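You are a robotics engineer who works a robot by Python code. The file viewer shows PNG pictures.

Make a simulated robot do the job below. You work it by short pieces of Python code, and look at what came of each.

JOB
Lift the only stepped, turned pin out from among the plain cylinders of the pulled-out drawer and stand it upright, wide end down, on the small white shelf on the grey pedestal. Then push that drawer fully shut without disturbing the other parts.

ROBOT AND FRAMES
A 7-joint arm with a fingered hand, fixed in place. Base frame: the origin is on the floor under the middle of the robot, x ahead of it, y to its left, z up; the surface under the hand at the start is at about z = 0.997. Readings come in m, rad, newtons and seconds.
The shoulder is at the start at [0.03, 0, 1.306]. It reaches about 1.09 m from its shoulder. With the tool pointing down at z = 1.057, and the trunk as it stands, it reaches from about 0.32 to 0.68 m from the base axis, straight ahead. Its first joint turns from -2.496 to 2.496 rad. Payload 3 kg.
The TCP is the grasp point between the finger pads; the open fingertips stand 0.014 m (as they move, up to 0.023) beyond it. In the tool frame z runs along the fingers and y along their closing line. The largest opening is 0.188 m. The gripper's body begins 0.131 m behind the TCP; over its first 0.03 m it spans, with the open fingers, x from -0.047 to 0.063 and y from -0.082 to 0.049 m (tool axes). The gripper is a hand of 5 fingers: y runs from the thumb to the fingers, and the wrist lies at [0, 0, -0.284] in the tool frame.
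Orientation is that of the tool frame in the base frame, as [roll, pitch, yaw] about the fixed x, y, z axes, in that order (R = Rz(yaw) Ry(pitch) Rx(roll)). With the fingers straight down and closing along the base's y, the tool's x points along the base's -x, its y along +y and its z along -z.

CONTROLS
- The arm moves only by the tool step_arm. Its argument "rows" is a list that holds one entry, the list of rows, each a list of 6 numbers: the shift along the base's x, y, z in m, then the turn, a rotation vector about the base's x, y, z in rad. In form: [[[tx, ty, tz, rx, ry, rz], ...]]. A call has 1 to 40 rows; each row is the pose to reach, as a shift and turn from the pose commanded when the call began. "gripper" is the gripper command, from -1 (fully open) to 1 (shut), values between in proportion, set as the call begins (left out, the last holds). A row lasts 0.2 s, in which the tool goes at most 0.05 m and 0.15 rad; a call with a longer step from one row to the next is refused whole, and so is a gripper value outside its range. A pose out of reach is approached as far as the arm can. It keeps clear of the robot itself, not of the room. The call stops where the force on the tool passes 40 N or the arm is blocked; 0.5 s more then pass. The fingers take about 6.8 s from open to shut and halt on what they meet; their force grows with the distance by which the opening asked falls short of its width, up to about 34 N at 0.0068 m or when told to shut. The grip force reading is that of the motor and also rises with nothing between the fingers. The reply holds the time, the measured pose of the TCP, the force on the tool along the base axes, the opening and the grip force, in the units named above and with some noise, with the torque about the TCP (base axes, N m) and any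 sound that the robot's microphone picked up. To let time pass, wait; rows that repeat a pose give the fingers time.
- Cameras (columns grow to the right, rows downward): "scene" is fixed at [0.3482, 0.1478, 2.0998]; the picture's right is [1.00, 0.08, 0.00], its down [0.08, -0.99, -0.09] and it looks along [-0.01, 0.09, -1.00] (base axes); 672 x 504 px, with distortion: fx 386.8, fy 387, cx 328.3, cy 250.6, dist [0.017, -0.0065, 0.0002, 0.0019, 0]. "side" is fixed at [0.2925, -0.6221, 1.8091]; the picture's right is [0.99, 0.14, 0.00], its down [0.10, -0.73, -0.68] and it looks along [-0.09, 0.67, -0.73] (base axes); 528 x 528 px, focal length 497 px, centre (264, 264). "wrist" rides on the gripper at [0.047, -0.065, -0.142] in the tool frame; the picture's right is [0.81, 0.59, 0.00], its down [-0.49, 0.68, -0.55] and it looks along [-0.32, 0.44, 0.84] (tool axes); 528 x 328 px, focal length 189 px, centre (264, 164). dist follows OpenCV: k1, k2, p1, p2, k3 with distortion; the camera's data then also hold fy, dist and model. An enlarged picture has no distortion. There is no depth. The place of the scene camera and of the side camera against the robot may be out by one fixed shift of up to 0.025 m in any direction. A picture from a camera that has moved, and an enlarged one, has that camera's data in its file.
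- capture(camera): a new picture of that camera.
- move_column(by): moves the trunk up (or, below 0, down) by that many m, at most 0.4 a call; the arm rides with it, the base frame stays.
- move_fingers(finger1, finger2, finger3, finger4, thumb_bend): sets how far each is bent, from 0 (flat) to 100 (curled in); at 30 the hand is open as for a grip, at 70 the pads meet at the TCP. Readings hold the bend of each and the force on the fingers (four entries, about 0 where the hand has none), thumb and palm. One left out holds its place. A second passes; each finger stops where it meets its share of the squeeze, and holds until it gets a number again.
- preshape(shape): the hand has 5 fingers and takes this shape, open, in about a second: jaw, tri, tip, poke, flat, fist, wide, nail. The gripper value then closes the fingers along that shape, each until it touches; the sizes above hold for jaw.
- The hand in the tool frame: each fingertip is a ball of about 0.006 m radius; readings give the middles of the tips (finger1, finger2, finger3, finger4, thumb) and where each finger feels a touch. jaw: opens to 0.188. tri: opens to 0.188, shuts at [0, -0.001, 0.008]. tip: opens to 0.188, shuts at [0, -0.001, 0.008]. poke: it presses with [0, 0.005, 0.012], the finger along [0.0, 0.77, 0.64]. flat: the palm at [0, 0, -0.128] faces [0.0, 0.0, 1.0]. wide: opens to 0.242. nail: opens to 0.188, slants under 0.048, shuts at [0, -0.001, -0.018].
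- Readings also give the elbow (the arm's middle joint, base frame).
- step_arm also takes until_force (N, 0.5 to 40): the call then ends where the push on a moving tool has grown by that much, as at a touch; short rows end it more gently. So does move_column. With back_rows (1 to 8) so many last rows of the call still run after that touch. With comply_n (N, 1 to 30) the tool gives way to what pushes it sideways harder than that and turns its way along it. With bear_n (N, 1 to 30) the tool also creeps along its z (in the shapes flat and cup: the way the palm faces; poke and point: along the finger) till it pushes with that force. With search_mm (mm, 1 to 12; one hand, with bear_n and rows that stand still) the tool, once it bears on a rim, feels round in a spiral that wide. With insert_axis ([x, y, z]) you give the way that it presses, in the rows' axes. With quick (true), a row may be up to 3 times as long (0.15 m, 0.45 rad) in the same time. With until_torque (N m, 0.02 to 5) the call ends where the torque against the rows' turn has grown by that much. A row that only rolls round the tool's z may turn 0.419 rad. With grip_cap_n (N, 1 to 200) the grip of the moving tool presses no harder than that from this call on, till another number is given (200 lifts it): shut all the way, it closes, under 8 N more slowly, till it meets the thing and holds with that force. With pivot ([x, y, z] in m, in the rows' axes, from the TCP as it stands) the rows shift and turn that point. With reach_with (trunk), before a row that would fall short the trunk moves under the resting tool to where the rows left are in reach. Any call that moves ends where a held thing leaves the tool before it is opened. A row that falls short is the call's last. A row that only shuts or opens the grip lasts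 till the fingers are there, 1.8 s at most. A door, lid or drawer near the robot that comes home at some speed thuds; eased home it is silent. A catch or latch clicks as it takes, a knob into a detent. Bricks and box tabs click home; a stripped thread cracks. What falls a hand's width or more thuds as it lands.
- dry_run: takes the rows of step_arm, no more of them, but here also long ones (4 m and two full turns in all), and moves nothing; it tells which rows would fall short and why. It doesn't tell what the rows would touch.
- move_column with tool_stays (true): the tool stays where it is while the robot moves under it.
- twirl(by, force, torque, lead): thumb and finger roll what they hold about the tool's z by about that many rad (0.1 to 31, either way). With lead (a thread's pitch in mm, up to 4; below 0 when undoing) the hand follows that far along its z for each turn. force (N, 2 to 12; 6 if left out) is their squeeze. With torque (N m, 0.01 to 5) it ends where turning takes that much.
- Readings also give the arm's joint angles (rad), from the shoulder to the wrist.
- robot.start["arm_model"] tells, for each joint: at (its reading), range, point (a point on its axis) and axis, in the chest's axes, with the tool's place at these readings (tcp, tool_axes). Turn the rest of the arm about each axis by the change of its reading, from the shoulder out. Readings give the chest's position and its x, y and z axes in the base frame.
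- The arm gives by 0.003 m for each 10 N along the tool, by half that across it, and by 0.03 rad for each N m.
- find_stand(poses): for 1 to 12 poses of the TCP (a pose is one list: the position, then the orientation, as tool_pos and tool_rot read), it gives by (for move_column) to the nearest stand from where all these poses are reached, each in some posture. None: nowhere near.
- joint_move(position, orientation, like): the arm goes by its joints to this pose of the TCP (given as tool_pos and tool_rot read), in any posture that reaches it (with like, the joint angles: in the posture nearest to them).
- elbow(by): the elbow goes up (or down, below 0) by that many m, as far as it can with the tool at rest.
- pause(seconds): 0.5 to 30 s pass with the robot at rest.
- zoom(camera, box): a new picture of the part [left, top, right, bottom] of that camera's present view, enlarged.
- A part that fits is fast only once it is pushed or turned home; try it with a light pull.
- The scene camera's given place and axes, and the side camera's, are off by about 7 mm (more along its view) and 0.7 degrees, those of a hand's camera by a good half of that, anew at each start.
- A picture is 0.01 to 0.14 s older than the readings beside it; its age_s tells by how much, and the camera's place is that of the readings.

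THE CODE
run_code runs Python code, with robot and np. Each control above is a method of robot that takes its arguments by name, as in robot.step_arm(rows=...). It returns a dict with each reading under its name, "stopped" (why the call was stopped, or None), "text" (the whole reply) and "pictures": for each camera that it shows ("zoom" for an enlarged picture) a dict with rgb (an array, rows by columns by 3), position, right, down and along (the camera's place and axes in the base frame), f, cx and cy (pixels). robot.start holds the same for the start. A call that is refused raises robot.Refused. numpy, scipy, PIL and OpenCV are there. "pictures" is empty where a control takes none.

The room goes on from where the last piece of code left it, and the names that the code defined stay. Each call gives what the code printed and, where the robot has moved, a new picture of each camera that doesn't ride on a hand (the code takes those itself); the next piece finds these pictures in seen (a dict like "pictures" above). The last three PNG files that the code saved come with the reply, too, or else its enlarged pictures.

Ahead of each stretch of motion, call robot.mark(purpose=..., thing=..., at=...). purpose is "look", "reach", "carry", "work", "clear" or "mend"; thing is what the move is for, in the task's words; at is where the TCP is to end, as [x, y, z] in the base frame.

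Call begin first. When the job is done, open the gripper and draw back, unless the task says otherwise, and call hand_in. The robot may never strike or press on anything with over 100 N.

Request:
begin()

```text
The code runs in /workdir/runs/start0.
clock: 0.0
tool_pos: [0.5144, 0.2413, 1.213]
tool_rot: [3.141, 0.001, 3.142]
ft_force: [0.4, -0.8, 0.8]
torque: [0.0, -0.01, 0.02]
grip_width: 0.188
gripper_force: 0.1
shape: jaw
bend: [30.0, 30.0, 30.0, 30.0, 30.0]
finger forces: [0.1, 0.0, 0.1, 0.0, 0.1, 0.0]
fingertips: [[0.0956, -0.0314, 0.0076], [0.0595, 0.0811, 0.0079], [-0.0589, 0.081, 0.008], [-0.0952, -0.0315, 0.0079], [-0.0005, -0.0995, 0.0078]]
joint angles: [-0.332, 0.291, -0.108, 0.271, 0.148, 0.393, -1.131]
elbow: [0.3555, 0.1681, 1.64]
trunk travel left (down, up): [-0.415, 0.075]
chest position: [-0.0002, 0.0003, 1.3914]
chest axes: [[1.0, 0.0002, 0.0], [-0.0002, 1.0, 0.0], [0.0, 0.0, 1.0]]
at 0 s; pictures: scene, side
```

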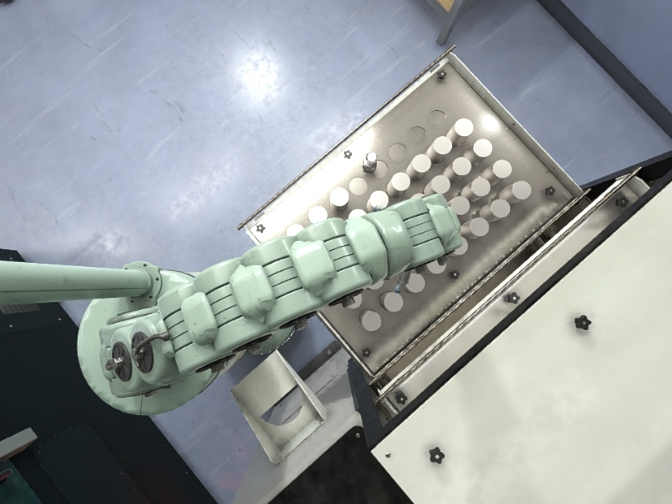

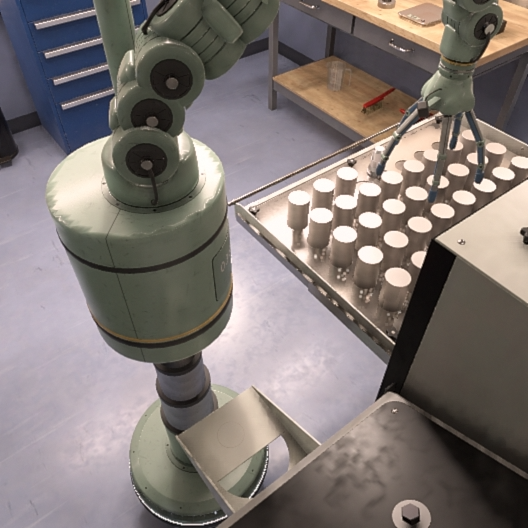

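```python
from PIL import Image
import json
print({k:v for k,v in robot.start.items() if k not in('pictures','text')})
def save(p,name,s=1):
    im=Image.fromarray(p['rgb'])
    if s!=1: im=im.resize((im.width*s,im.height*s),Image.LANCZOS)
    im.save(name)
w=robot.capture(camera='wrist')
print(w['pictures'].keys())
pw=w['pictures']['wrist']; print({k:v for k,v in pw.items() if k!='rgb'})
save(pw,'w.png',2)
sc=robot.capture(camera='scene')['pictures']['scene']; save(sc,'sc.png',2)
sd=robot.capture(camera='side')['pictures']['side']; save(sd,'sd.png',2)
print({k:v for k,v in sc.items() if k!='rgb'})
```

```text
{'stopped': None, 'clock': 0.0, 'tool_pos': [0.5144, 0.2413, 1.213], 'tool_rot': [3.141, 0.001, 3.142], 'ft_force': [0.4, -0.8, 0.8], 'torque': [0.0, -0.01, 0.02], 'grip_width': 0.188, 'gripper_force': 0.1, 'shape': 'jaw', 'bend': [30.0, 30.0, 30.0, 30.0, 30.0], 'finger forces': [0.1, 0.0, 0.1, 0.0, 0.1, 0.0], 'fingertips': [[0.0956, -0.0314, 0.0076], [0.0595, 0.0811, 0.0079], [-0.0589, 0.081, 0.008], [-0.0952, -0.0315, 0.0079], [-0.0005, -0.0995, 0.0078]], 'joint angles': [-0.332, 0.291, -0.108, 0.271, 0.148, 0.393, -1.131], 'elbow': [0.3555, 0.1681, 1.64], 'trunk travel left (down, up)': [-0.415, 0.075], 'chest position': [-0.0002, 0.0003, 1.3914], 'chest axes': [[1.0, 0.0002, 0.0], [-0.0002, 1.0, 0.0], [0.0, 0.0, 1.0]], 'arm_model': {'at': [-0.33161, 0.2913, -0.10769, 0.27018, 0.1487, 0.39322, -1.13028], 'range': [[-2.46091, 2.46091], [-0.41888, 0.64577], [-0.62832, 0.62832], [-0.29671, 0.64577], [-2.86234, 2.86234], [-0.68068, 0.68068], [-3.00197, 3.00197]], 'point': [[0.03, 0.0, -0.085], [0.078, 0.0165, 0.1087], [0.1635, 0.0529, 0.1862], [0.3549, 0.1668, 0.2496], [0.4055, 0.1907, 0.2265], [0.5125, 0.2411, 0.1062], [0.5124, 0.2411, 0.0462]], 'axis': [[0.0, 0.0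, -1.0], [-0.9765, 2.8366, 0.0], [1.2135, 0.4178, -1.5339], [-1.8917, 3.4815, -0.5484], [0.8362, 0.3943, -0.3813], [-1.2795, 2.7135, -0.0002], [-0.0002, -0.0002, -1.0]], 'slides': [False, False, False, False, False, False, False], 'tcp': [0.5124, 0.241, -0.1776], 'tool_axes': [[-1.0, -0.0001, 0.0002], [-0.0001, 1.0, -0.0002], [-0.0002, -0.0002, -1.0]]}}
dict_keys(['wrist'])
{'position': array([0.4648, 0.1751, 1.3538]), 'right': array([-8.085e-01,  5.885e-01,  4.000e-04]), 'down': array([0.4933, 0.6773, 0.5458]), 'along': array([ 0.3209,  0.4415, -0.8379]), 'f': 188.9, 'cx': 264.0, 'cy': 164.0, 'age_s': 0.02}
{'position': array([0.3482, 0.1478, 2.0998]), 'right': array([0.9964, 0.0845, 0.    ]), 'down': array([ 0.0841, -0.9922, -0.0925]), 'along': array([-0.0078,  0.0922, -0.9957]), 'f': 386.8, 'cx': 328.3, 'cy': 250.6, 'fy': 387.0, 'dist': array([ 0.017 , -0.0065,  0.0002,  0.0019,  0.    ]), 'model': 'radial', 'age_s': 0.019}
at 0 s; pictures: w.png, sc.png, sd.png
```

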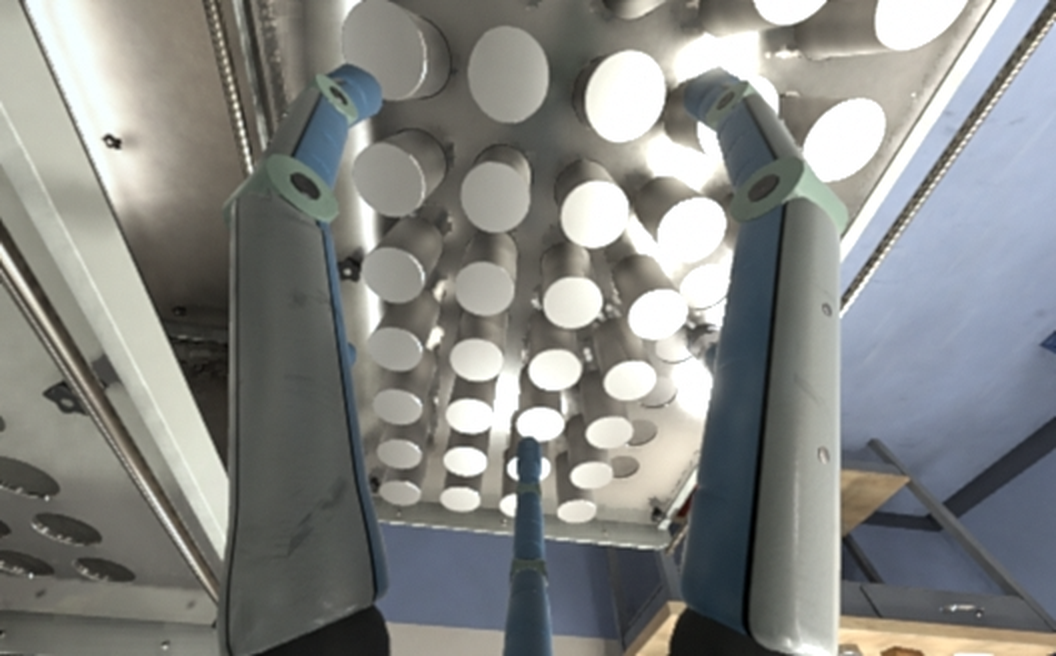

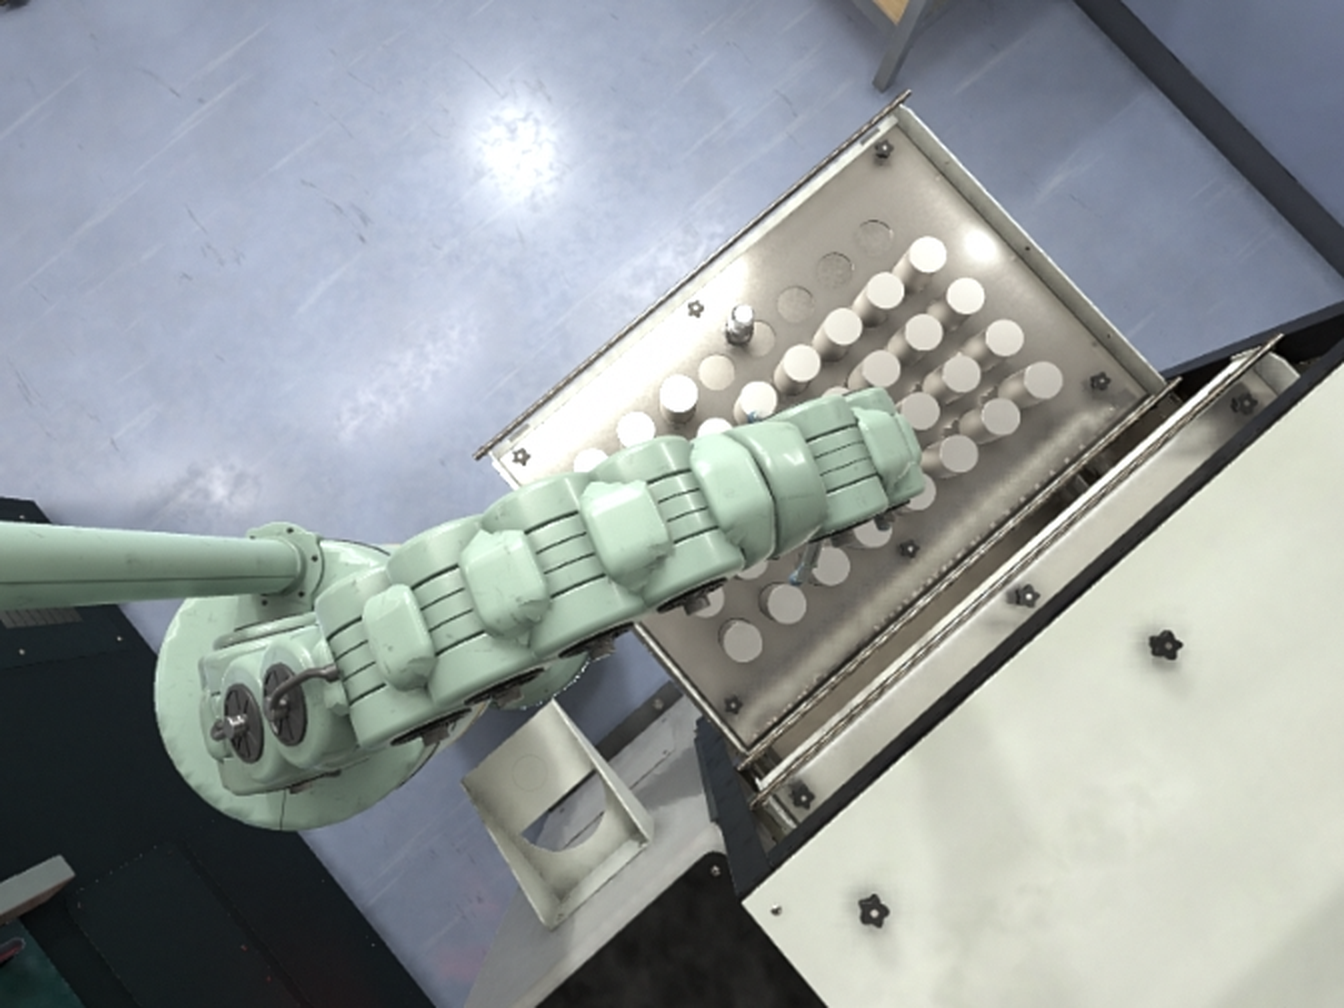

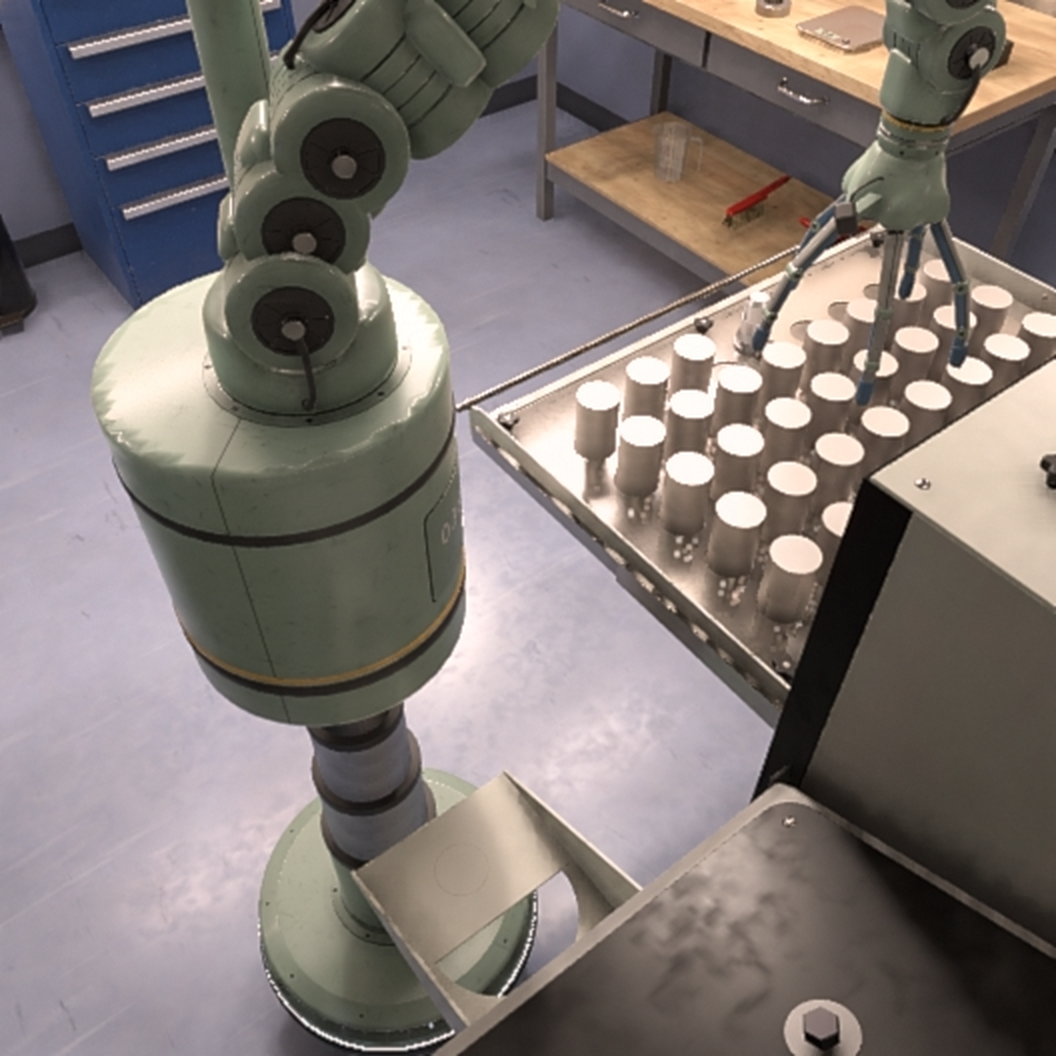

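```python
Z={}
def zoom(cam,box,name):
    r=robot.zoom(camera=cam,box=box); p=r['pictures']['zoom']; Z[name]=p; save(p,name+'.png'); print(name,p['rgb'].shape,{k:v for k,v in p.items() if k!='rgb'}); return p
zoom('scene',[335,125,405,195],'a')
zoom('side',[340,125,420,205],'b')
zoom('scene',[215,340,345,470],'c')
```

```text
a (506, 672, 3) {'position': array([0.3482, 0.1478, 2.0998]), 'right': array([0.9964, 0.0845, 0.    ]), 'down': array([ 0.0841, -0.9922, -0.0925]), 'along': array([-0.0078,  0.0922, -0.9957]), 'f': 2800.5, 'cx': 34.8, 'cy': 907.4, 'age_s': 0.019}
b (528, 528, 3) {'position': array([ 0.2925, -0.6221,  1.8091]), 'right': array([0.9905, 0.1376, 0.    ]), 'down': array([ 0.101 , -0.7264, -0.6798]), 'along': array([-0.0936,  0.6733, -0.7334]), 'f': 3282.8, 'cx': -501.6, 'cy': 917.4, 'age_s': 0.035}
c (506, 672, 3) {'position': array([0.3482, 0.1478, 2.0998]), 'right': array([0.9964, 0.0845, 0.    ]), 'down': array([ 0.0841, -0.9922, -0.0925]), 'along': array([-0.0078,  0.0922, -0.9957]), 'f': 1516.2, 'cx': 525.3, 'cy': -349.9, 'age_s': 0.019}
at 0 s; pictures: a.png, b.png, c.png
```

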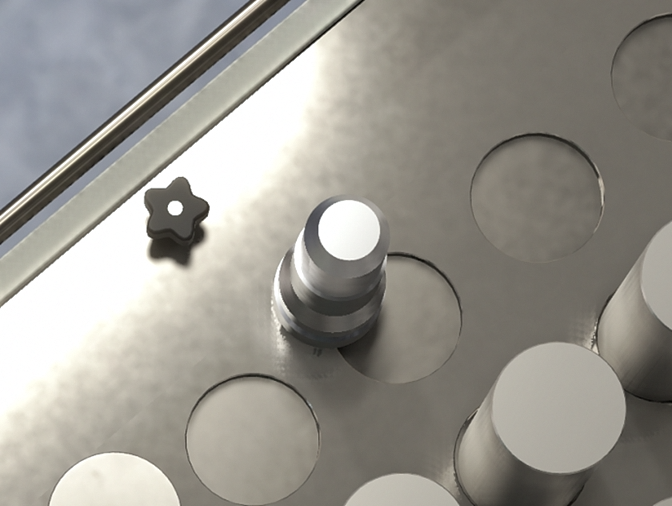

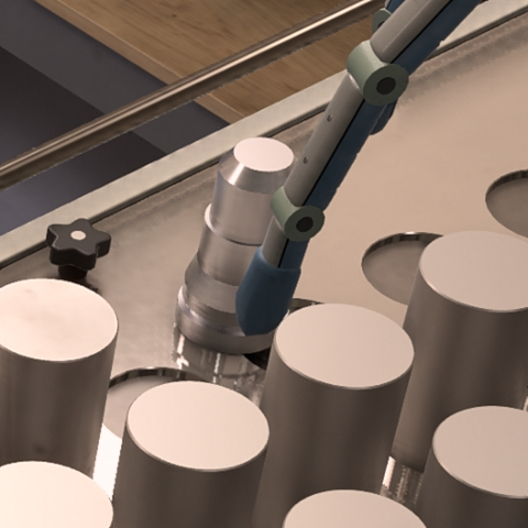

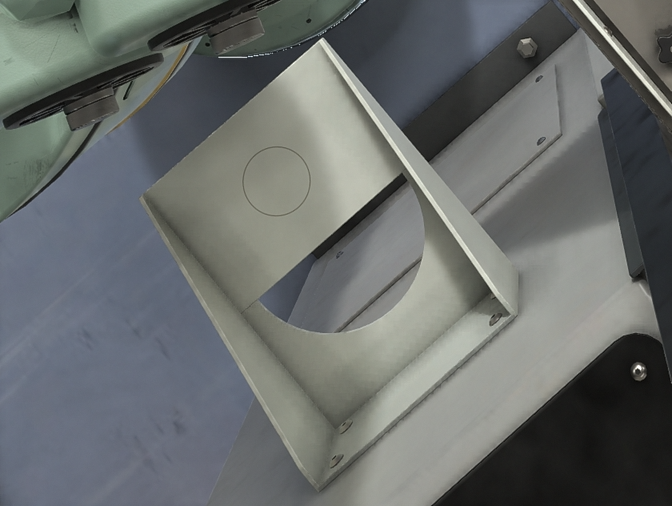

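```python
zoom('side',[165,370,330,528],'d')
zoom('side',[215,130,375,290],'e')
zoom('scene',[225,185,325,260],'f')
```

```text
d (528, 528, 3) {'position': array([ 0.2925, -0.6221,  1.8091]), 'right': array([0.9905, 0.1376, 0.    ]), 'down': array([ 0.101 , -0.7264, -0.6798]), 'along': array([-0.0936,  0.6733, -0.7334]), 'f': 1591.7, 'cx': 316.8, 'cy': -316.8, 'age_s': 0.035}
e (528, 528, 3) {'position': array([ 0.2925, -0.6221,  1.8091]), 'right': array([0.9905, 0.1376, 0.    ]), 'down': array([ 0.101 , -0.7264, -0.6798]), 'along': array([-0.0936,  0.6733, -0.7334]), 'f': 1641.4, 'cx': 161.7, 'cy': 442.2, 'age_s': 0.035}
f (506, 672, 3) {'position': array([0.3482, 0.1478, 2.0998]), 'right': array([0.9964, 0.0845, 0.    ]), 'down': array([ 0.0841, -0.9922, -0.0925]), 'along': array([-0.0078,  0.0922, -0.9957]), 'f': 2598.9, 'cx': 694.2, 'cy': 441.3, 'age_s': 0.019}
at 0 s; pictures: d.png, e.png, f.png
```

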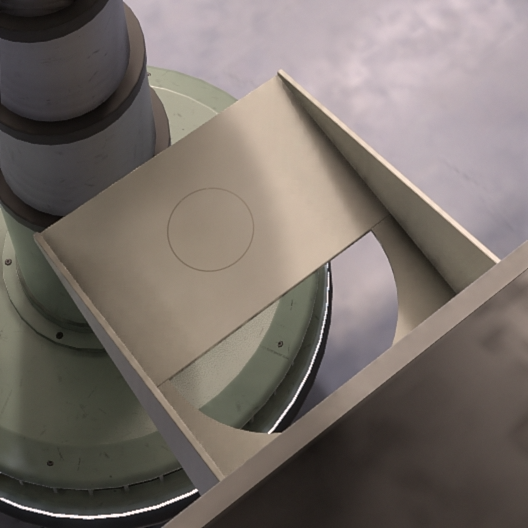

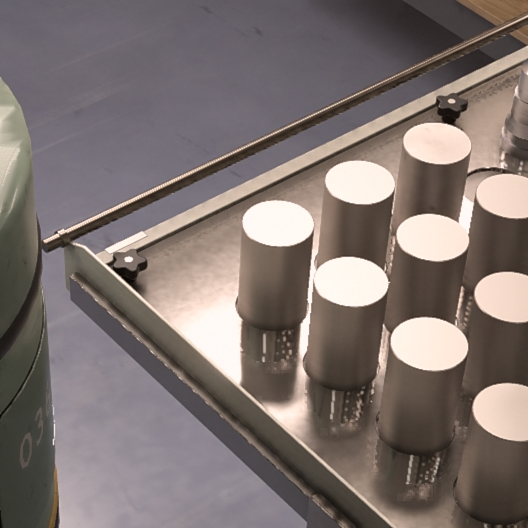

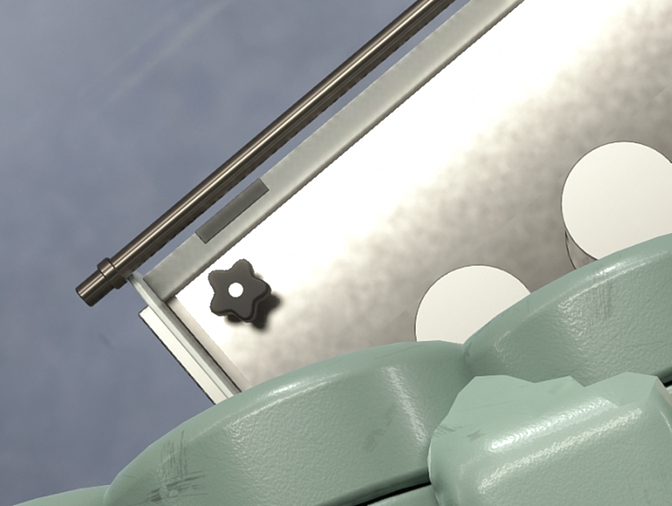

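```python
import cv2
from scipy.spatial.transform import Rotation as Rot
def ray(p,u,v):
    if 'dist' in p:
        K=np.array([[p['f'],0,p['cx']],[0,p['fy'],p['cy']],[0,0,1]])
        x,y=cv2.undistortPoints(np.array([[[u,v]]],float),K,np.array(p['dist']))[0,0]
    else: x,y=(u-p['cx'])/p['f'],(v-p['cy'])/p['f']
    d=x*np.array(p['right'])+y*np.array(p['down'])+np.array(p['along'])
    return np.array(p['position'],float),d/np.linalg.norm(d)
def tri(*rs):
    A=np.zeros((3,3));b=np.zeros(3)
    for o,d in rs:
        M=np.eye(3)-np.outer(d,d);A+=M;b+=M@o
    X=np.linalg.solve(A,b)
    return X.round(4),[round(float(np.linalg.norm(np.cross(X-o,d))),4) for o,d in rs]
def onz(r,z):
    o,d=r; return (o+d*(z-o[2])/d[2]).round(4)
def proj(p,X):
    d=np.array(X)-p['position']; x,y,z=d@p['right'],d@p['down'],d@p['along']
    return np.array([p['cx']+p['f']*x/z,p['cy']+p['f']*y/z]).round(1)
R=lambda n,u,v: ray(Z[n],u,v)
print('pin top',tri(R('a',349,230),R('b',264,154)))
print('knob mid',tri(R('a',175,208),R('b',78,235)))
print('knob corner',tri(R('f',236,289),R('e',128,260)))
print('bar end',tri(R('f',84,297),R('e',46,245)))
print('cyl',tri(R('a',559,407),R('b',344,345)))
print('ring',tri(R('c',277,181),R('d',210.5,229.5)))
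print('shelf c1',tri(R('c',323,40),R('d',281,71)))
print('shelf c2',tri(R('c',141,198),R('d',36,236)))
print('shelf c3',tri(R('c',403,173),R('d',371,231)))
print('shelf c4',tri(R('c',257,301),R('d',169,380)))
zoom('side',[360,100,500,240],'g')
zoom('scene',[340,180,470,310],'h')
zoom('scene',[330,320,450,440],'i')
```

```text
pin top (array([0.4387, 0.5116, 1.0631]), [0.0015, 0.0015])
knob mid (array([0.3734, 0.5367, 1.0006]), [0.0014, 0.0014])
knob corner (array([0.1394, 0.2978, 1.0033]), [0.0002, 0.0002])
bar end (array([0.0799, 0.2867, 1.0203]), [0.0002, 0.0002])
cyl (array([0.5049, 0.4655, 1.0112]), [0.025, 0.025])
ring (array([ 0.1662, -0.1913,  0.8045]), [0.0037, 0.0037])
shelf c1 (array([ 0.194 , -0.073 ,  0.8077]), [0.0032, 0.0032])
shelf c2 (array([ 0.056 , -0.2133,  0.8095]), [0.0038, 0.0038])
shelf c3 (array([ 0.2699, -0.1765,  0.8015]), [0.0036, 0.0036])
shelf c4 (array([ 0.1589, -0.2886,  0.8045]), [0.0041, 0.0041])
g (528, 528, 3) {'position': array([ 0.2925, -0.6221,  1.8091]), 'right': array([0.9905, 0.1376, 0.    ]), 'down': array([ 0.101 , -0.7264, -0.6798]), 'along': array([-0.0936,  0.6733, -0.7334]), 'f': 1875.9, 'cx': -362.1, 'cy': 618.5, 'age_s': 0.035}
h (506, 672, 3) {'position': array([0.3482, 0.1478, 2.0998]), 'right': array([0.9964, 0.0845, 0.    ]), 'down': array([ 0.0841, -0.9922, -0.0925]), 'along': array([-0.0078,  0.0922, -0.9957]), 'f': 1505.8, 'cx': 38.5, 'cy': 274.6, 'age_s': 0.019}
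i (506, 672, 3) {'position': array([0.3482, 0.1478, 2.0998]), 'right': array([0.9964, 0.0845, 0.    ]), 'down': array([ 0.0841, -0.9922, -0.0925]), 'along': array([-0.0078,  0.0922, -0.9957]), 'f': 1637.4, 'cx': 76.1, 'cy': -292.7, 'age_s': 0.019}
at 0 s; pictures: g.png, h.png, i.png
```

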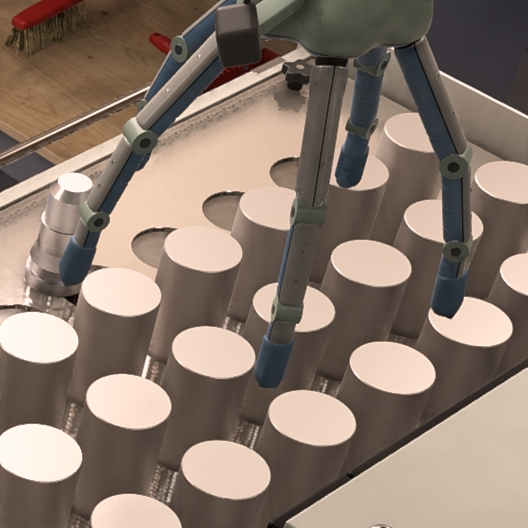

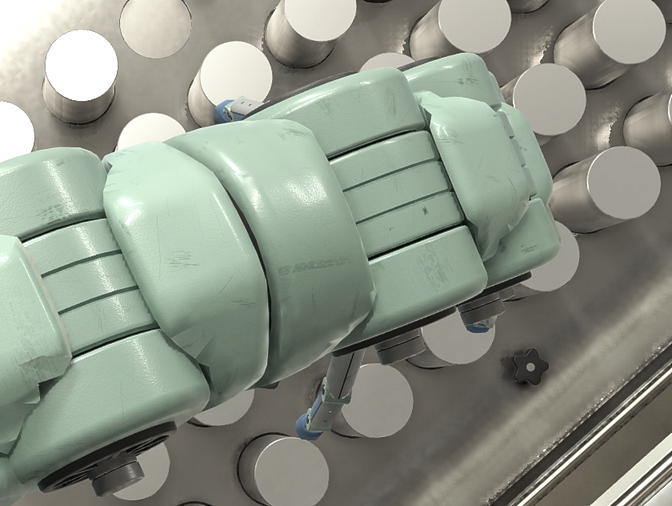

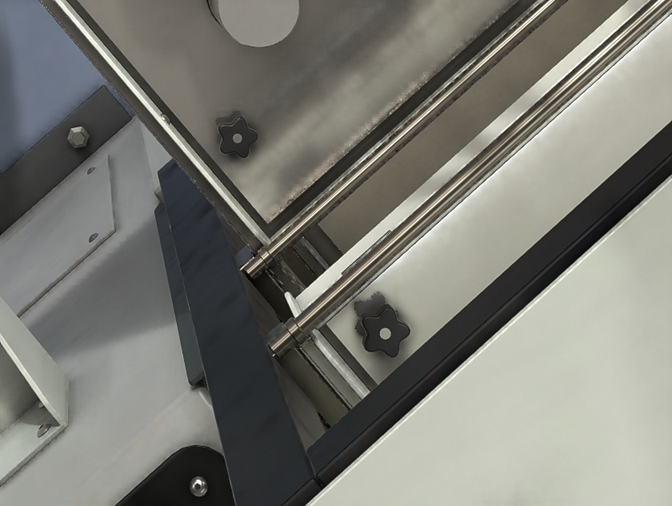

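```python
def Rm(r): return Rot.from_euler('xyz',r['tool_rot']).as_matrix()
def tips(r): return np.array(r['tool_pos'])+np.array(r['fingertips'])@Rm(r).T
T=tips(robot.start); print(T)
for t in T: print(proj(Z['g'],t),proj(Z['h'],t),proj(pw,t)*2)
zoom('side',[370,165,490,245],'g2')
zoom('scene',[365,195,395,220],'h2')
zoom('scene',[385,250,455,300],'h3')
```

```text
[[0.41882046 0.20986557 1.2052858 ]
 [0.45487485 0.32238043 1.20508857]
 [0.57327492 0.32232872 1.20510691]
 [0.60962069 0.20984347 1.20517654]
 [0.51494839 0.14180486 1.20514154]]
[ 91.4 275.7] [165.6 320.2] [702.   85.6]
[150.7 161.6] [239.6 139.2] [719.8 355.8]
[365.1 178.2] [436.1 155.7] [526.2 449.4]
[463.9 306.8] [485.8 347.3] [332. 356.]
[289.8 374.4] [319.1 448.6] [347.4  91.2]
g2 (528, 528, 3) {'position': array([ 0.2925, -0.6221,  1.8091]), 'right': array([0.9905, 0.1376, 0.    ]), 'down': array([ 0.101 , -0.7264, -0.6798]), 'along': array([-0.0936,  0.6733, -0.7334]), 'f': 2188.6, 'cx': -466.4, 'cy': 523.6, 'age_s': 0.035}
h2 (506, 672, 3) {'position': array([0.3482, 0.1478, 2.0998]), 'right': array([0.9964, 0.0845, 0.    ]), 'down': array([ 0.0841, -0.9922, -0.0925]), 'along': array([-0.0078,  0.0922, -0.9957]), 'f': 6118.6, 'cx': -480.7, 'cy': 933.7, 'age_s': 0.019}
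h3 (506, 672, 3) {'position': array([0.3482, 0.1478, 2.0998]), 'right': array([0.9964, 0.0845, 0.    ]), 'down': array([ 0.0841, -0.9922, -0.0925]), 'along': array([-0.0078,  0.0922, -0.9957]), 'f': 3730.8, 'cx': -545.7, 'cy': 17.7, 'age_s': 0.019}
at 0 s; pictures: g2.png, h2.png, h3.png
```

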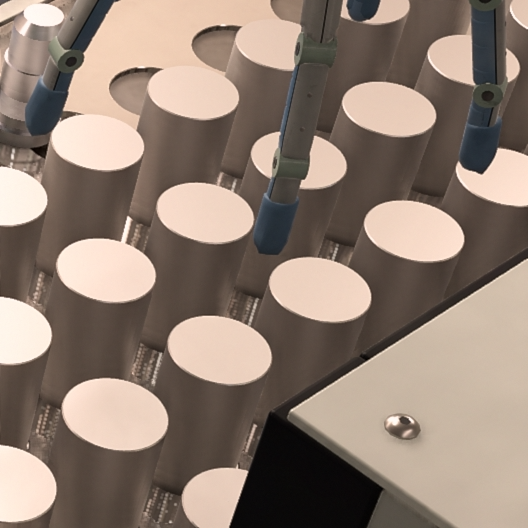

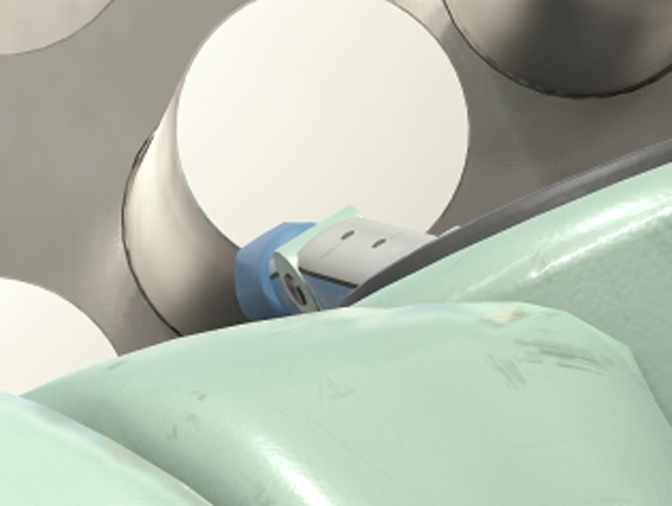

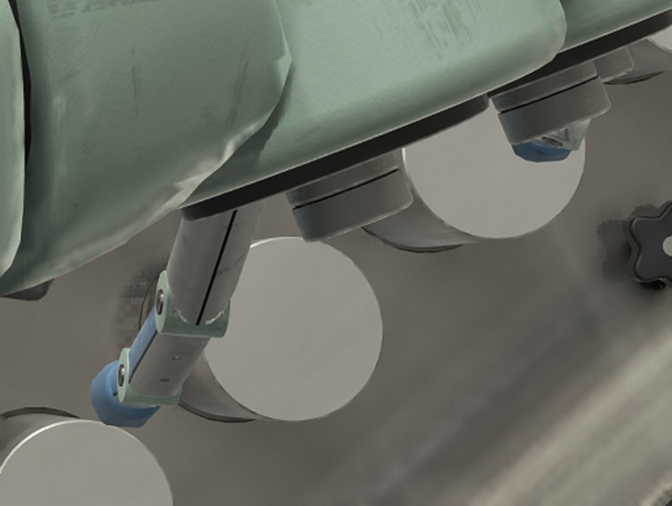

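```python
from scipy.optimize import least_squares
from scipy.ndimage import map_coordinates
G_sc={(0,1):(636,429),(0,2):(679,393),(1,3):(757,399),(1,4):(801,363),(1,5):(843,327),(1,6):(885,291),(1,7):(927,255),(2,5):(881,369),(2,6):(923,332),(2,7):(965,296),(3,5):(919,411),(3,6):(961,374),(3,7):(1004,338),(4,0):(743,642),(4,1):(787,604),(4,2):(831,566),(4,5):(958,455),(4,6):(1001,417),(4,7):(1043,380)}
G_sd={(0,0):(598,395),(0,1):(647,370),(0,2):(694,347),(1,0):(642,431),(1,1):(692,404),(1,2):(739,379),(1,3):(784,355),(1,4):(827,332),(2,0):(689,469),(2,1):(740,439),(2,2):(788,412),(2,3):(832,386),(2,4):(876,363),(2,5):(916,339),(2,7):(992,296),(3,0):(740,509),(3,1):(791,478),(3,2):(839,449),(3,3):(885,421),(3,4):(928,395),(3,5):(969,370),(3,6):(1007,346),(4,0):(796,553)}
G_w={(4,2):(390,178),(4,3):(395,276),(4,4):(396,350),(4,5):(398,407),(4,6):(400,454),(4,7):(401,492),(3,1):(508,74),(3,2):(496,195),(3,3):(484,289),(3,4):(476,359),(3,5):(469,415),(3,6):(464,461),(3,7):(460,499),(2,1):(625,96),(2,2):(594,212),(2,3):(573,302),(2,4):(554,369),(2,5):(540,425),(1,2):(692,229),(1,3):(657,315),(1,4):(629,380),(1,5):(609,432),(1,6):(591,475),(1,7):(577,511),(0,1):(845,139)}
cams={'sc':sc,'sd':sd,'w':pw}
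obs=[] # cam, dir, key, sigma(rad)
for c,G in(('sc',G_sc),('sd',G_sd),('w',G_w)):
    for k,(u,v) in G.items(): obs.append((c,ray(cams[c],u/2,v/2)[1],('g',)+k,0.6/cams[c]['f']))
def addz(n,u,v,key,s=1.5):
    c='sc' if Z[n]['position'][2]>2 else 'sd'
    obs.append((c,R(n,u,v)[1],key,max(s/Z[n]['f'],0.0006)))
for i,(u,v) in {0:(71,275),2:(347,177),3:(444,307),4:(269,376)}.items(): addz('g',u,v,('t',i),2.5)
addz('h3',122,396,('t',4),5); addz('h2',277,278,('t',1),12)
P={'pin':[('a',349,230),('b',264,154)],'k1':[('a',175,208),('b',78,235)],'k0':[('f',236,289),('e',128,260)],'bar0':[('f',84,297),('e',46,245)],'ring':[('c',277,181),('d',210.5,229.5)],'c1':[('c',323,40),('d',281,71)],'c2':[('c',141,198),('d',36,236)],'c3':[('c',403,173),('d',371,231)],'c4':[('c',257,301),('d',169,380)]}
names=list(P)
for k,l in P.items():
    for n,u,v in l: addz(n,u,v,('p',names.index(k)))
def unpack(x):
    sh=x[:3]; C={'sc':(sh+x[3:6],x[6:9]),'sd':(sh+x[9:12],x[12:15]),'w':(x[15:18],x[18:21])}
    return C,x[21:27],x[27:].reshape(-1,3)
def gp(g,i,j):
    a=g[3]; U=np.array([np.cos(a),np.sin(a),0]);V=np.array([np.sin(a),-np.cos(a),0]); return g[:3]+U*g[4]*j+V*g[5]*i
def res(x):
    C,g,pts=unpack(x); r=[]
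    Rs={c:Rot.from_rotvec(C[c][1]).as_matrix() for c in C}
    for c,d,k,s in obs:
        X=gp(g,k[1],k[2]) if k[0]=='g' else T[k[1]] if k[0]=='t' else pts[k[1]]
        e=X-cams[c]['position']-C[c][0]; e/=np.linalg.norm(e)
        r+=list((e-Rs[c]@d)/s)
    r+=list(x[:3]/0.014)+list(x[3:6]/0.005)+list(x[6:9]/0.007)+list(x[9:12]/0.005)+list(x[12:15]/0.007)+list(x[15:18]/0.003)+list(x[18:21]/0.004)
    return np.array(r)
x0=np.r_[np.zeros(21),0.25,0.29,1.08,0.79,0.075,0.075,np.array([tri(*[R(*a) for a in P[k]])[0] for k in names]).ravel()]
S=least_squares(res,x0,loss='soft_l1'); C,g,pts=unpack(S.x)
np.set_printoptions(precision=4,suppress=True)
print(C,g,np.sqrt(np.mean(S.fun**2)));sdv=np.sqrt(np.diag(np.linalg.inv(S.jac.T@S.jac)))
for k,p,s in zip(names,pts,sdv[27:].reshape(-1,3)):print(k,p,s)
def cr(p,u,v):
    if isinstance(p,str):p=Z[p]
    o,d=ray(p,u,v); c='sc' if o[2]>2 else 'sd'
    return o+C[c][0],Rot.from_rotvec(C[c][1]).apply(d)
def cproj(p,X):
    if isinstance(p,str):p=Z[p]
    c='sc' if p['position'][2]>2 else 'sd'
    return proj(p,p['position']+Rot.from_rotvec(C[c][1]).inv().apply(np.array(X)-p['position']-C[c][0]))
print('pocket5',tri(cr('a',537,197),cr('b',420,268)))
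```

```text
{'sc': (array([ 0.0104, -0.006 , -0.0062]), array([-0.0047,  0.0023, -0.0127])), 'sd': (array([ 0.0104,  0.0024, -0.0026]), array([ 0.0014, -0.0002, -0.0004])), 'w': (array([ 0.0012, -0.0002,  0.0036]), array([-0.0028, -0.0046,  0.0032]))} [0.2609 0.2708 1.0747 0.7828 0.0757 0.0756] 0.4074317145431481
pin [0.448  0.4921 1.077 ] [0.0015 0.0035 0.003 ]
k1 [0.3842 0.5174 1.0154] [0.0018 0.004  0.0038]
k0 [0.1526 0.2869 1.0145] [0.0028 0.0025 0.0036]
bar0 [0.0935 0.277  1.0305] [0.0032 0.0026 0.0036]
ring [ 0.1758 -0.1954  0.8213] [0.0031 0.0033 0.0068]
c1 [ 0.2039 -0.0793  0.8246] [0.0028 0.0029 0.0062]
c2 [ 0.0668 -0.2161  0.8242] [0.0039 0.0036 0.007 ]
c3 [ 0.2778 -0.1818  0.8203] [0.0025 0.0031 0.0067]
c4 [ 0.1681 -0.291   0.8216] [0.0033 0.0038 0.0075]
pocket5 (array([0.5276, 0.5383, 0.9983]), [0.0016, 0.0016])
at 0 s; pictures: none, as the robot has not moved
```

```python
print('cab corner',tri(cr(sc,371,451),cr('g2',289,413)))
print('cab screw',tri(cr(sc,388,454.5),cr('g2',402,426)))
print('ped screw',tri(cr('c',639,371),cr(sd,394.5,410.5)))
print(robot.start['text'][:200])
for yaw in (np.pi,np.pi-0.84,np.pi+0.8):
    r=robot.find_stand(poses=[[0.176,-0.195,0.88,np.pi,0,yaw]]); print(yaw,r['text'])
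r=robot.find_stand(poses=[[0.448,0.492,1.055,np.pi,0,np.pi]]); print(r['text'])
r=robot.find_stand(poses=[[0.448,0.492,1.055,np.pi,0,np.pi],[0.448,0.492,1.2,np.pi,0,np.pi],[0.176,-0.195,0.88,np.pi,0,np.pi-1.2]]); print(r['text'])
zoom('side',[355,138,405,188],'b2')
zoom('side',[330,170,528,440],'j')
zoom('scene',[200,320,440,504],'k')
```

```text
cab corner (array([ 0.4541, -0.147 ,  1.3714]), [0.0007, 0.0007])
cab screw (array([ 0.4844, -0.15  ,  1.3732]), [0.0008, 0.0008])
ped screw (array([ 0.4566, -0.2304,  1.0752]), [0.0002, 0.0002])
clock: 0.0
tool_pos: [0.5144, 0.2413, 1.213]
tool_rot: [3.141, 0.001, 3.142]
ft_force: [0.4, -0.8, 0.8]
torque: [0.0, -0.01, 0.02]
grip_width: 0.188
gripper_force: 0.1
shape: jaw
bend: [30.0, 30.0, 30
3.141592653589793 by: 0.0
2.3015926535897933 by: 0.0
3.941592653589793 by: 0.0
by: 0.0
by: 0.0
b2 (528, 528, 3) {'position': array([ 0.2925, -0.6221,  1.8091]), 'right': array([0.9905, 0.1376, 0.    ]), 'down': array([ 0.101 , -0.7264, -0.6798]), 'along': array([-0.0936,  0.6733, -0.7334]), 'f': 5252.5, 'cx': -961.0, 'cy': 1330.6, 'age_s': 0.035}
j (528, 528, 3) {'position': array([ 0.2925, -0.6221,  1.8091]), 'right': array([0.9905, 0.1376, 0.    ]), 'down': array([ 0.101 , -0.7264, -0.6798]), 'along': array([-0.0936,  0.6733, -0.7334]), 'f': 972.7, 'cx': 11.7, 'cy': 183.8, 'age_s': 0.035}
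k (506, 672, 3) {'position': array([0.3482, 0.1478, 2.0998]), 'right': array([0.9964, 0.0845, 0.    ]), 'down': array([ 0.0841, -0.9922, -0.0925]), 'along': array([-0.0078,  0.0922, -0.9957]), 'f': 1071.3, 'cx': 359.4, 'cy': -191.5, 'age_s': 0.019}
at 0 s; pictures: scene, side, b2.png, j.png, k.png
```

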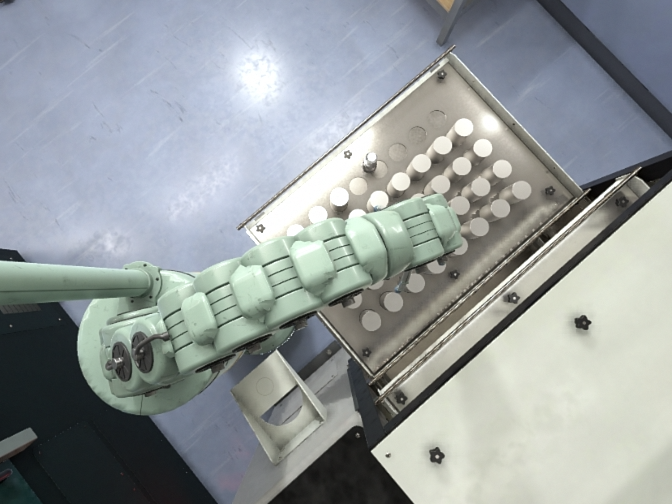

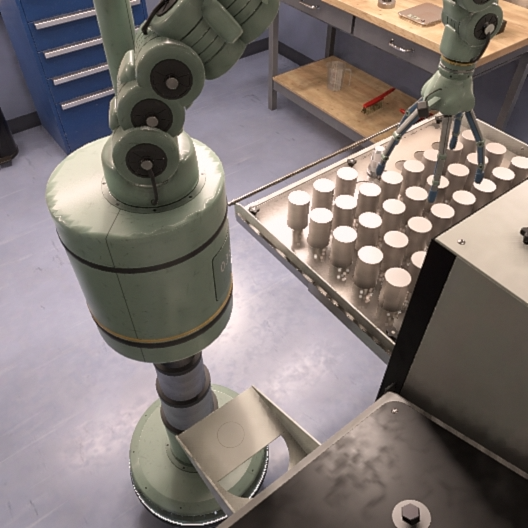

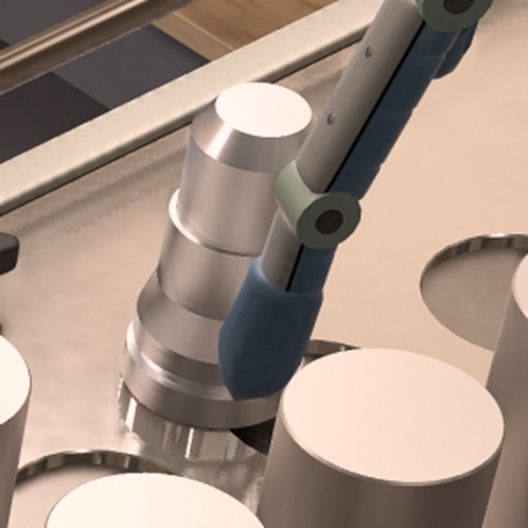

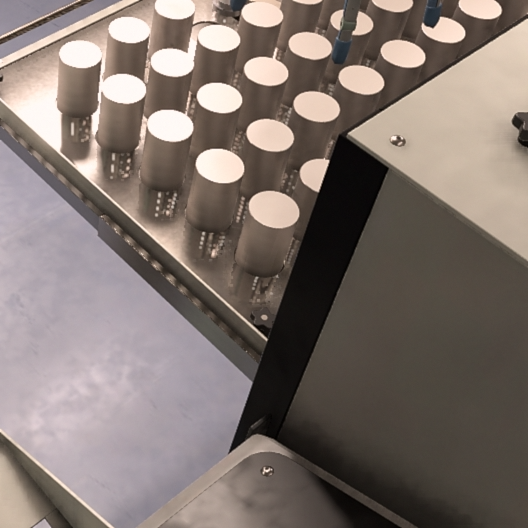

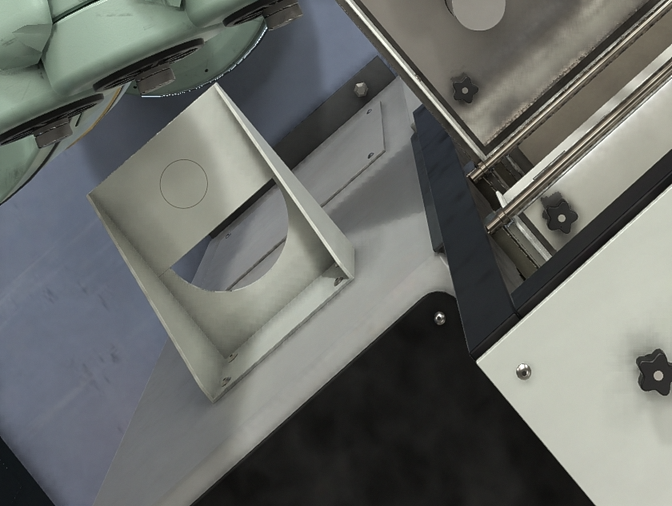

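```python
a=g[3]; U=np.array([np.cos(a),np.sin(a),0]);V=np.array([np.sin(a),-np.cos(a),0])
def uvz(p): return np.array([p@U,p@V,p[2]])
from PIL import ImageDraw
def overlay(n,circles,out):
    im=Image.fromarray(Z[n]['rgb']).copy(); d=ImageDraw.Draw(im)
    for c,r in circles:
        d.line([tuple(cproj(n,np.array(c)+r*np.array([np.cos(t),np.sin(t),0]))) for t in np.linspace(0,2*np.pi,60)],fill=(255,0,0))
    im.save(out)
pin=pts[0]
cs=[([pin[0],pin[1],z],r) for z,r in[(1.077,.0115),(1.068,.0158),(1.045,.0175),(1.025,.0175),(1.015,.021),(0.998,.022)]]
overlay('b2',cs,'o1.png');overlay('a',cs,'o2.png')
zoom('scene',[560,150,660,225],'l')
print('bar0',uvz(pts[3]),'bar1',uvz(onz(cr(sc,455,46),1.0305)))
for z in (0.8,0.85,0.9): print('low',uvz(onz(cr('i',247,273),z)),uvz(onz(cr(sc,590,189.5),z)))
for z in (1.15,1.2,1.25): print('up',uvz(onz(cr('i',273,351),z)),uvz(onz(cr(sc,641,168),z)))
p0=np.array(robot.start['tool_pos'])
W=[[0.448,0.492,1.14],[0.448,0.492,1.065],[0.448,0.492,1.19],[0.36,0.2,1.19],[0.30,0.0,1.17],[0.24,-0.15,1.1],[0.176,-0.195,1.0],[0.176,-0.195,0.885]]
print(robot.dry_run(rows=[[list(np.array(w)-p0)+[0,0,0] for w in W]])['text'])
```

```text
l (506, 672, 3) {'position': array([0.3482, 0.1478, 2.0998]), 'right': array([0.9964, 0.0845, 0.    ]), 'down': array([ 0.0841, -0.9922, -0.0925]), 'along': array([-0.0078,  0.0922, -0.9957]), 'f': 2627.0, 'cx': -1554.6, 'cy': 677.5, 'age_s': 0.019}
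bar0 [ 0.2616 -0.1304  1.0305] bar1 [ 1.0733 -0.1307  1.0305]
low [0.2407 0.4803 0.8   ] [1.2278 0.4813 0.8   ]
low [0.2451 0.4677 0.85  ] [1.1941 0.4686 0.85  ]
low [0.2495 0.455  0.9   ] [1.1603 0.4558 0.9   ]
up [0.2545 0.433  1.15  ] [1.1223 0.4344 1.15  ]
up [0.2597 0.4181 1.2   ] [1.0816 0.4194 1.2   ]
up [0.265  0.4033 1.25  ] [1.0409 0.4045 1.25  ]
would fall short: row 5, 6, 7, 8 (row 5: joint 4 at its end (1 is at the shoulder); short by 0.022 m and 0.0 rad; another posture of the arm reaches the last pose; with reach_with the robot looks for a place from which the rows are in reach)
fingertips at the last pose, as now bent (base frame): [[0.079, -0.226, 0.878], [0.115, -0.114, 0.878], [0.233, -0.114, 0.878], [0.269, -0.226, 0.878], [0.174, -0.295, 0.878]]
at 0 s; pictures: scene, side, o1.png, o2.png, l.png
```

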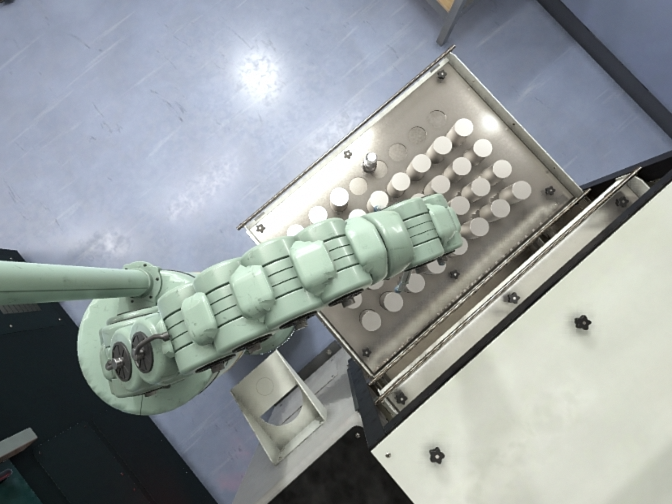

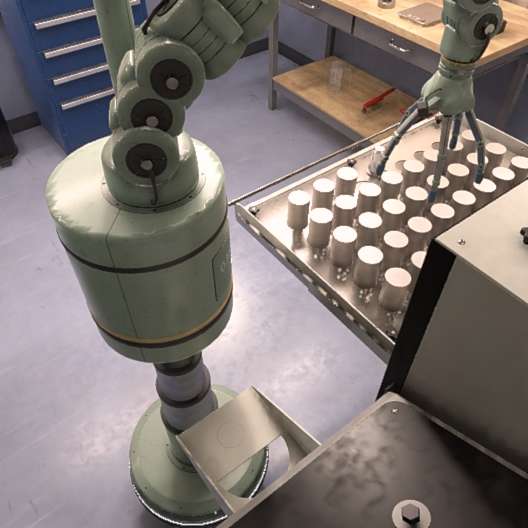

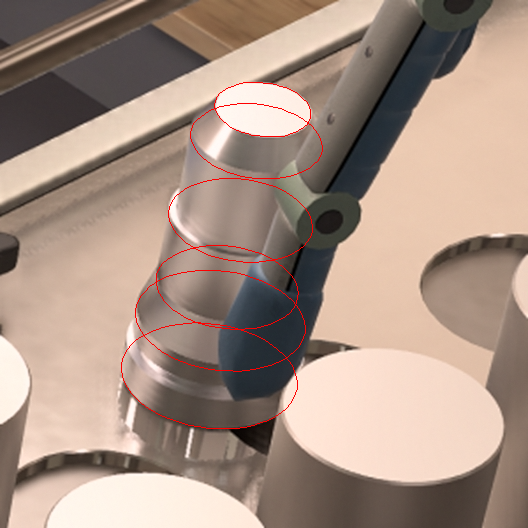

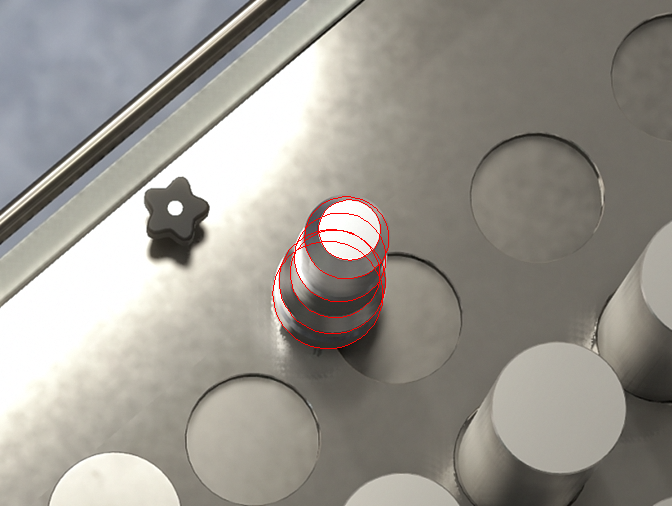

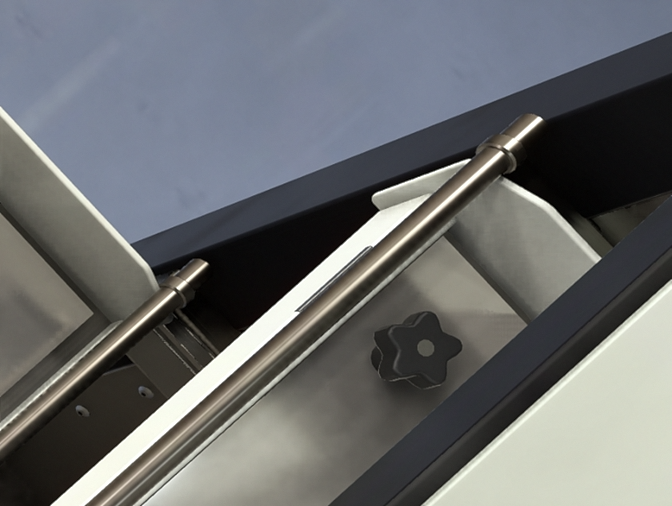

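```python
def dr(W,p=None,rv=None):
    p=p0 if p is None else p
    rows=[list(np.array(w[:3])-p)+(list(w[3:]) if len(w)>3 else [0,0,0]) for w in W]
    return robot.dry_run(rows=[rows])['text'].split('\nfingertips')[0]
def pol(r,az,z): return [0.03+r*np.cos(np.radians(az)),r*np.sin(np.radians(az)),z]
for z in (1.2,1.12,1.05,1.0,0.95,0.92,0.88,0.85):
    print(z,dr([pol(0.45,0,z),pol(0.45,-53,z),pol(0.35,-53,z),pol(0.244,-53,z)]))
```

```text
1.2 would fall short: row 4 (row 4: joint 4 at its end (1 is at the shoulder); short by 0.025 m and 0.0 rad; the last pose is in reach with the trunk moved by -0.05 m; with reach_with the robot looks for a place from which the rows are in reach)
1.12 would fall short: row 4 (row 4: joint 4 at its end (1 is at the shoulder); short by 0.041 m and 0.0 rad; the last pose is in reach with the trunk moved by -0.15 m; with reach_with the robot looks for a place from which the rows are in reach)
1.05 would fall short: row 4 (row 4: joint 4 at its end (1 is at the shoulder); short by 0.037 m and 0.0 rad; the last pose is in reach with the trunk moved by -0.2 m; with reach_with the robot looks for a place from which the rows are in reach)
1.0 would fall short: row 4 (row 4: joint 4 at its end (1 is at the shoulder); short by 0.023 m and 0.0 rad; the last pose is in reach with the trunk moved by 0.05 m; with reach_with the robot looks for a place from which the rows are in reach)
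0.95 every row is in reach
0.92 every row is in reach
0.88 every row is in reach
0.85 every row is in reach
at 0 s; pictures: scene, side
```

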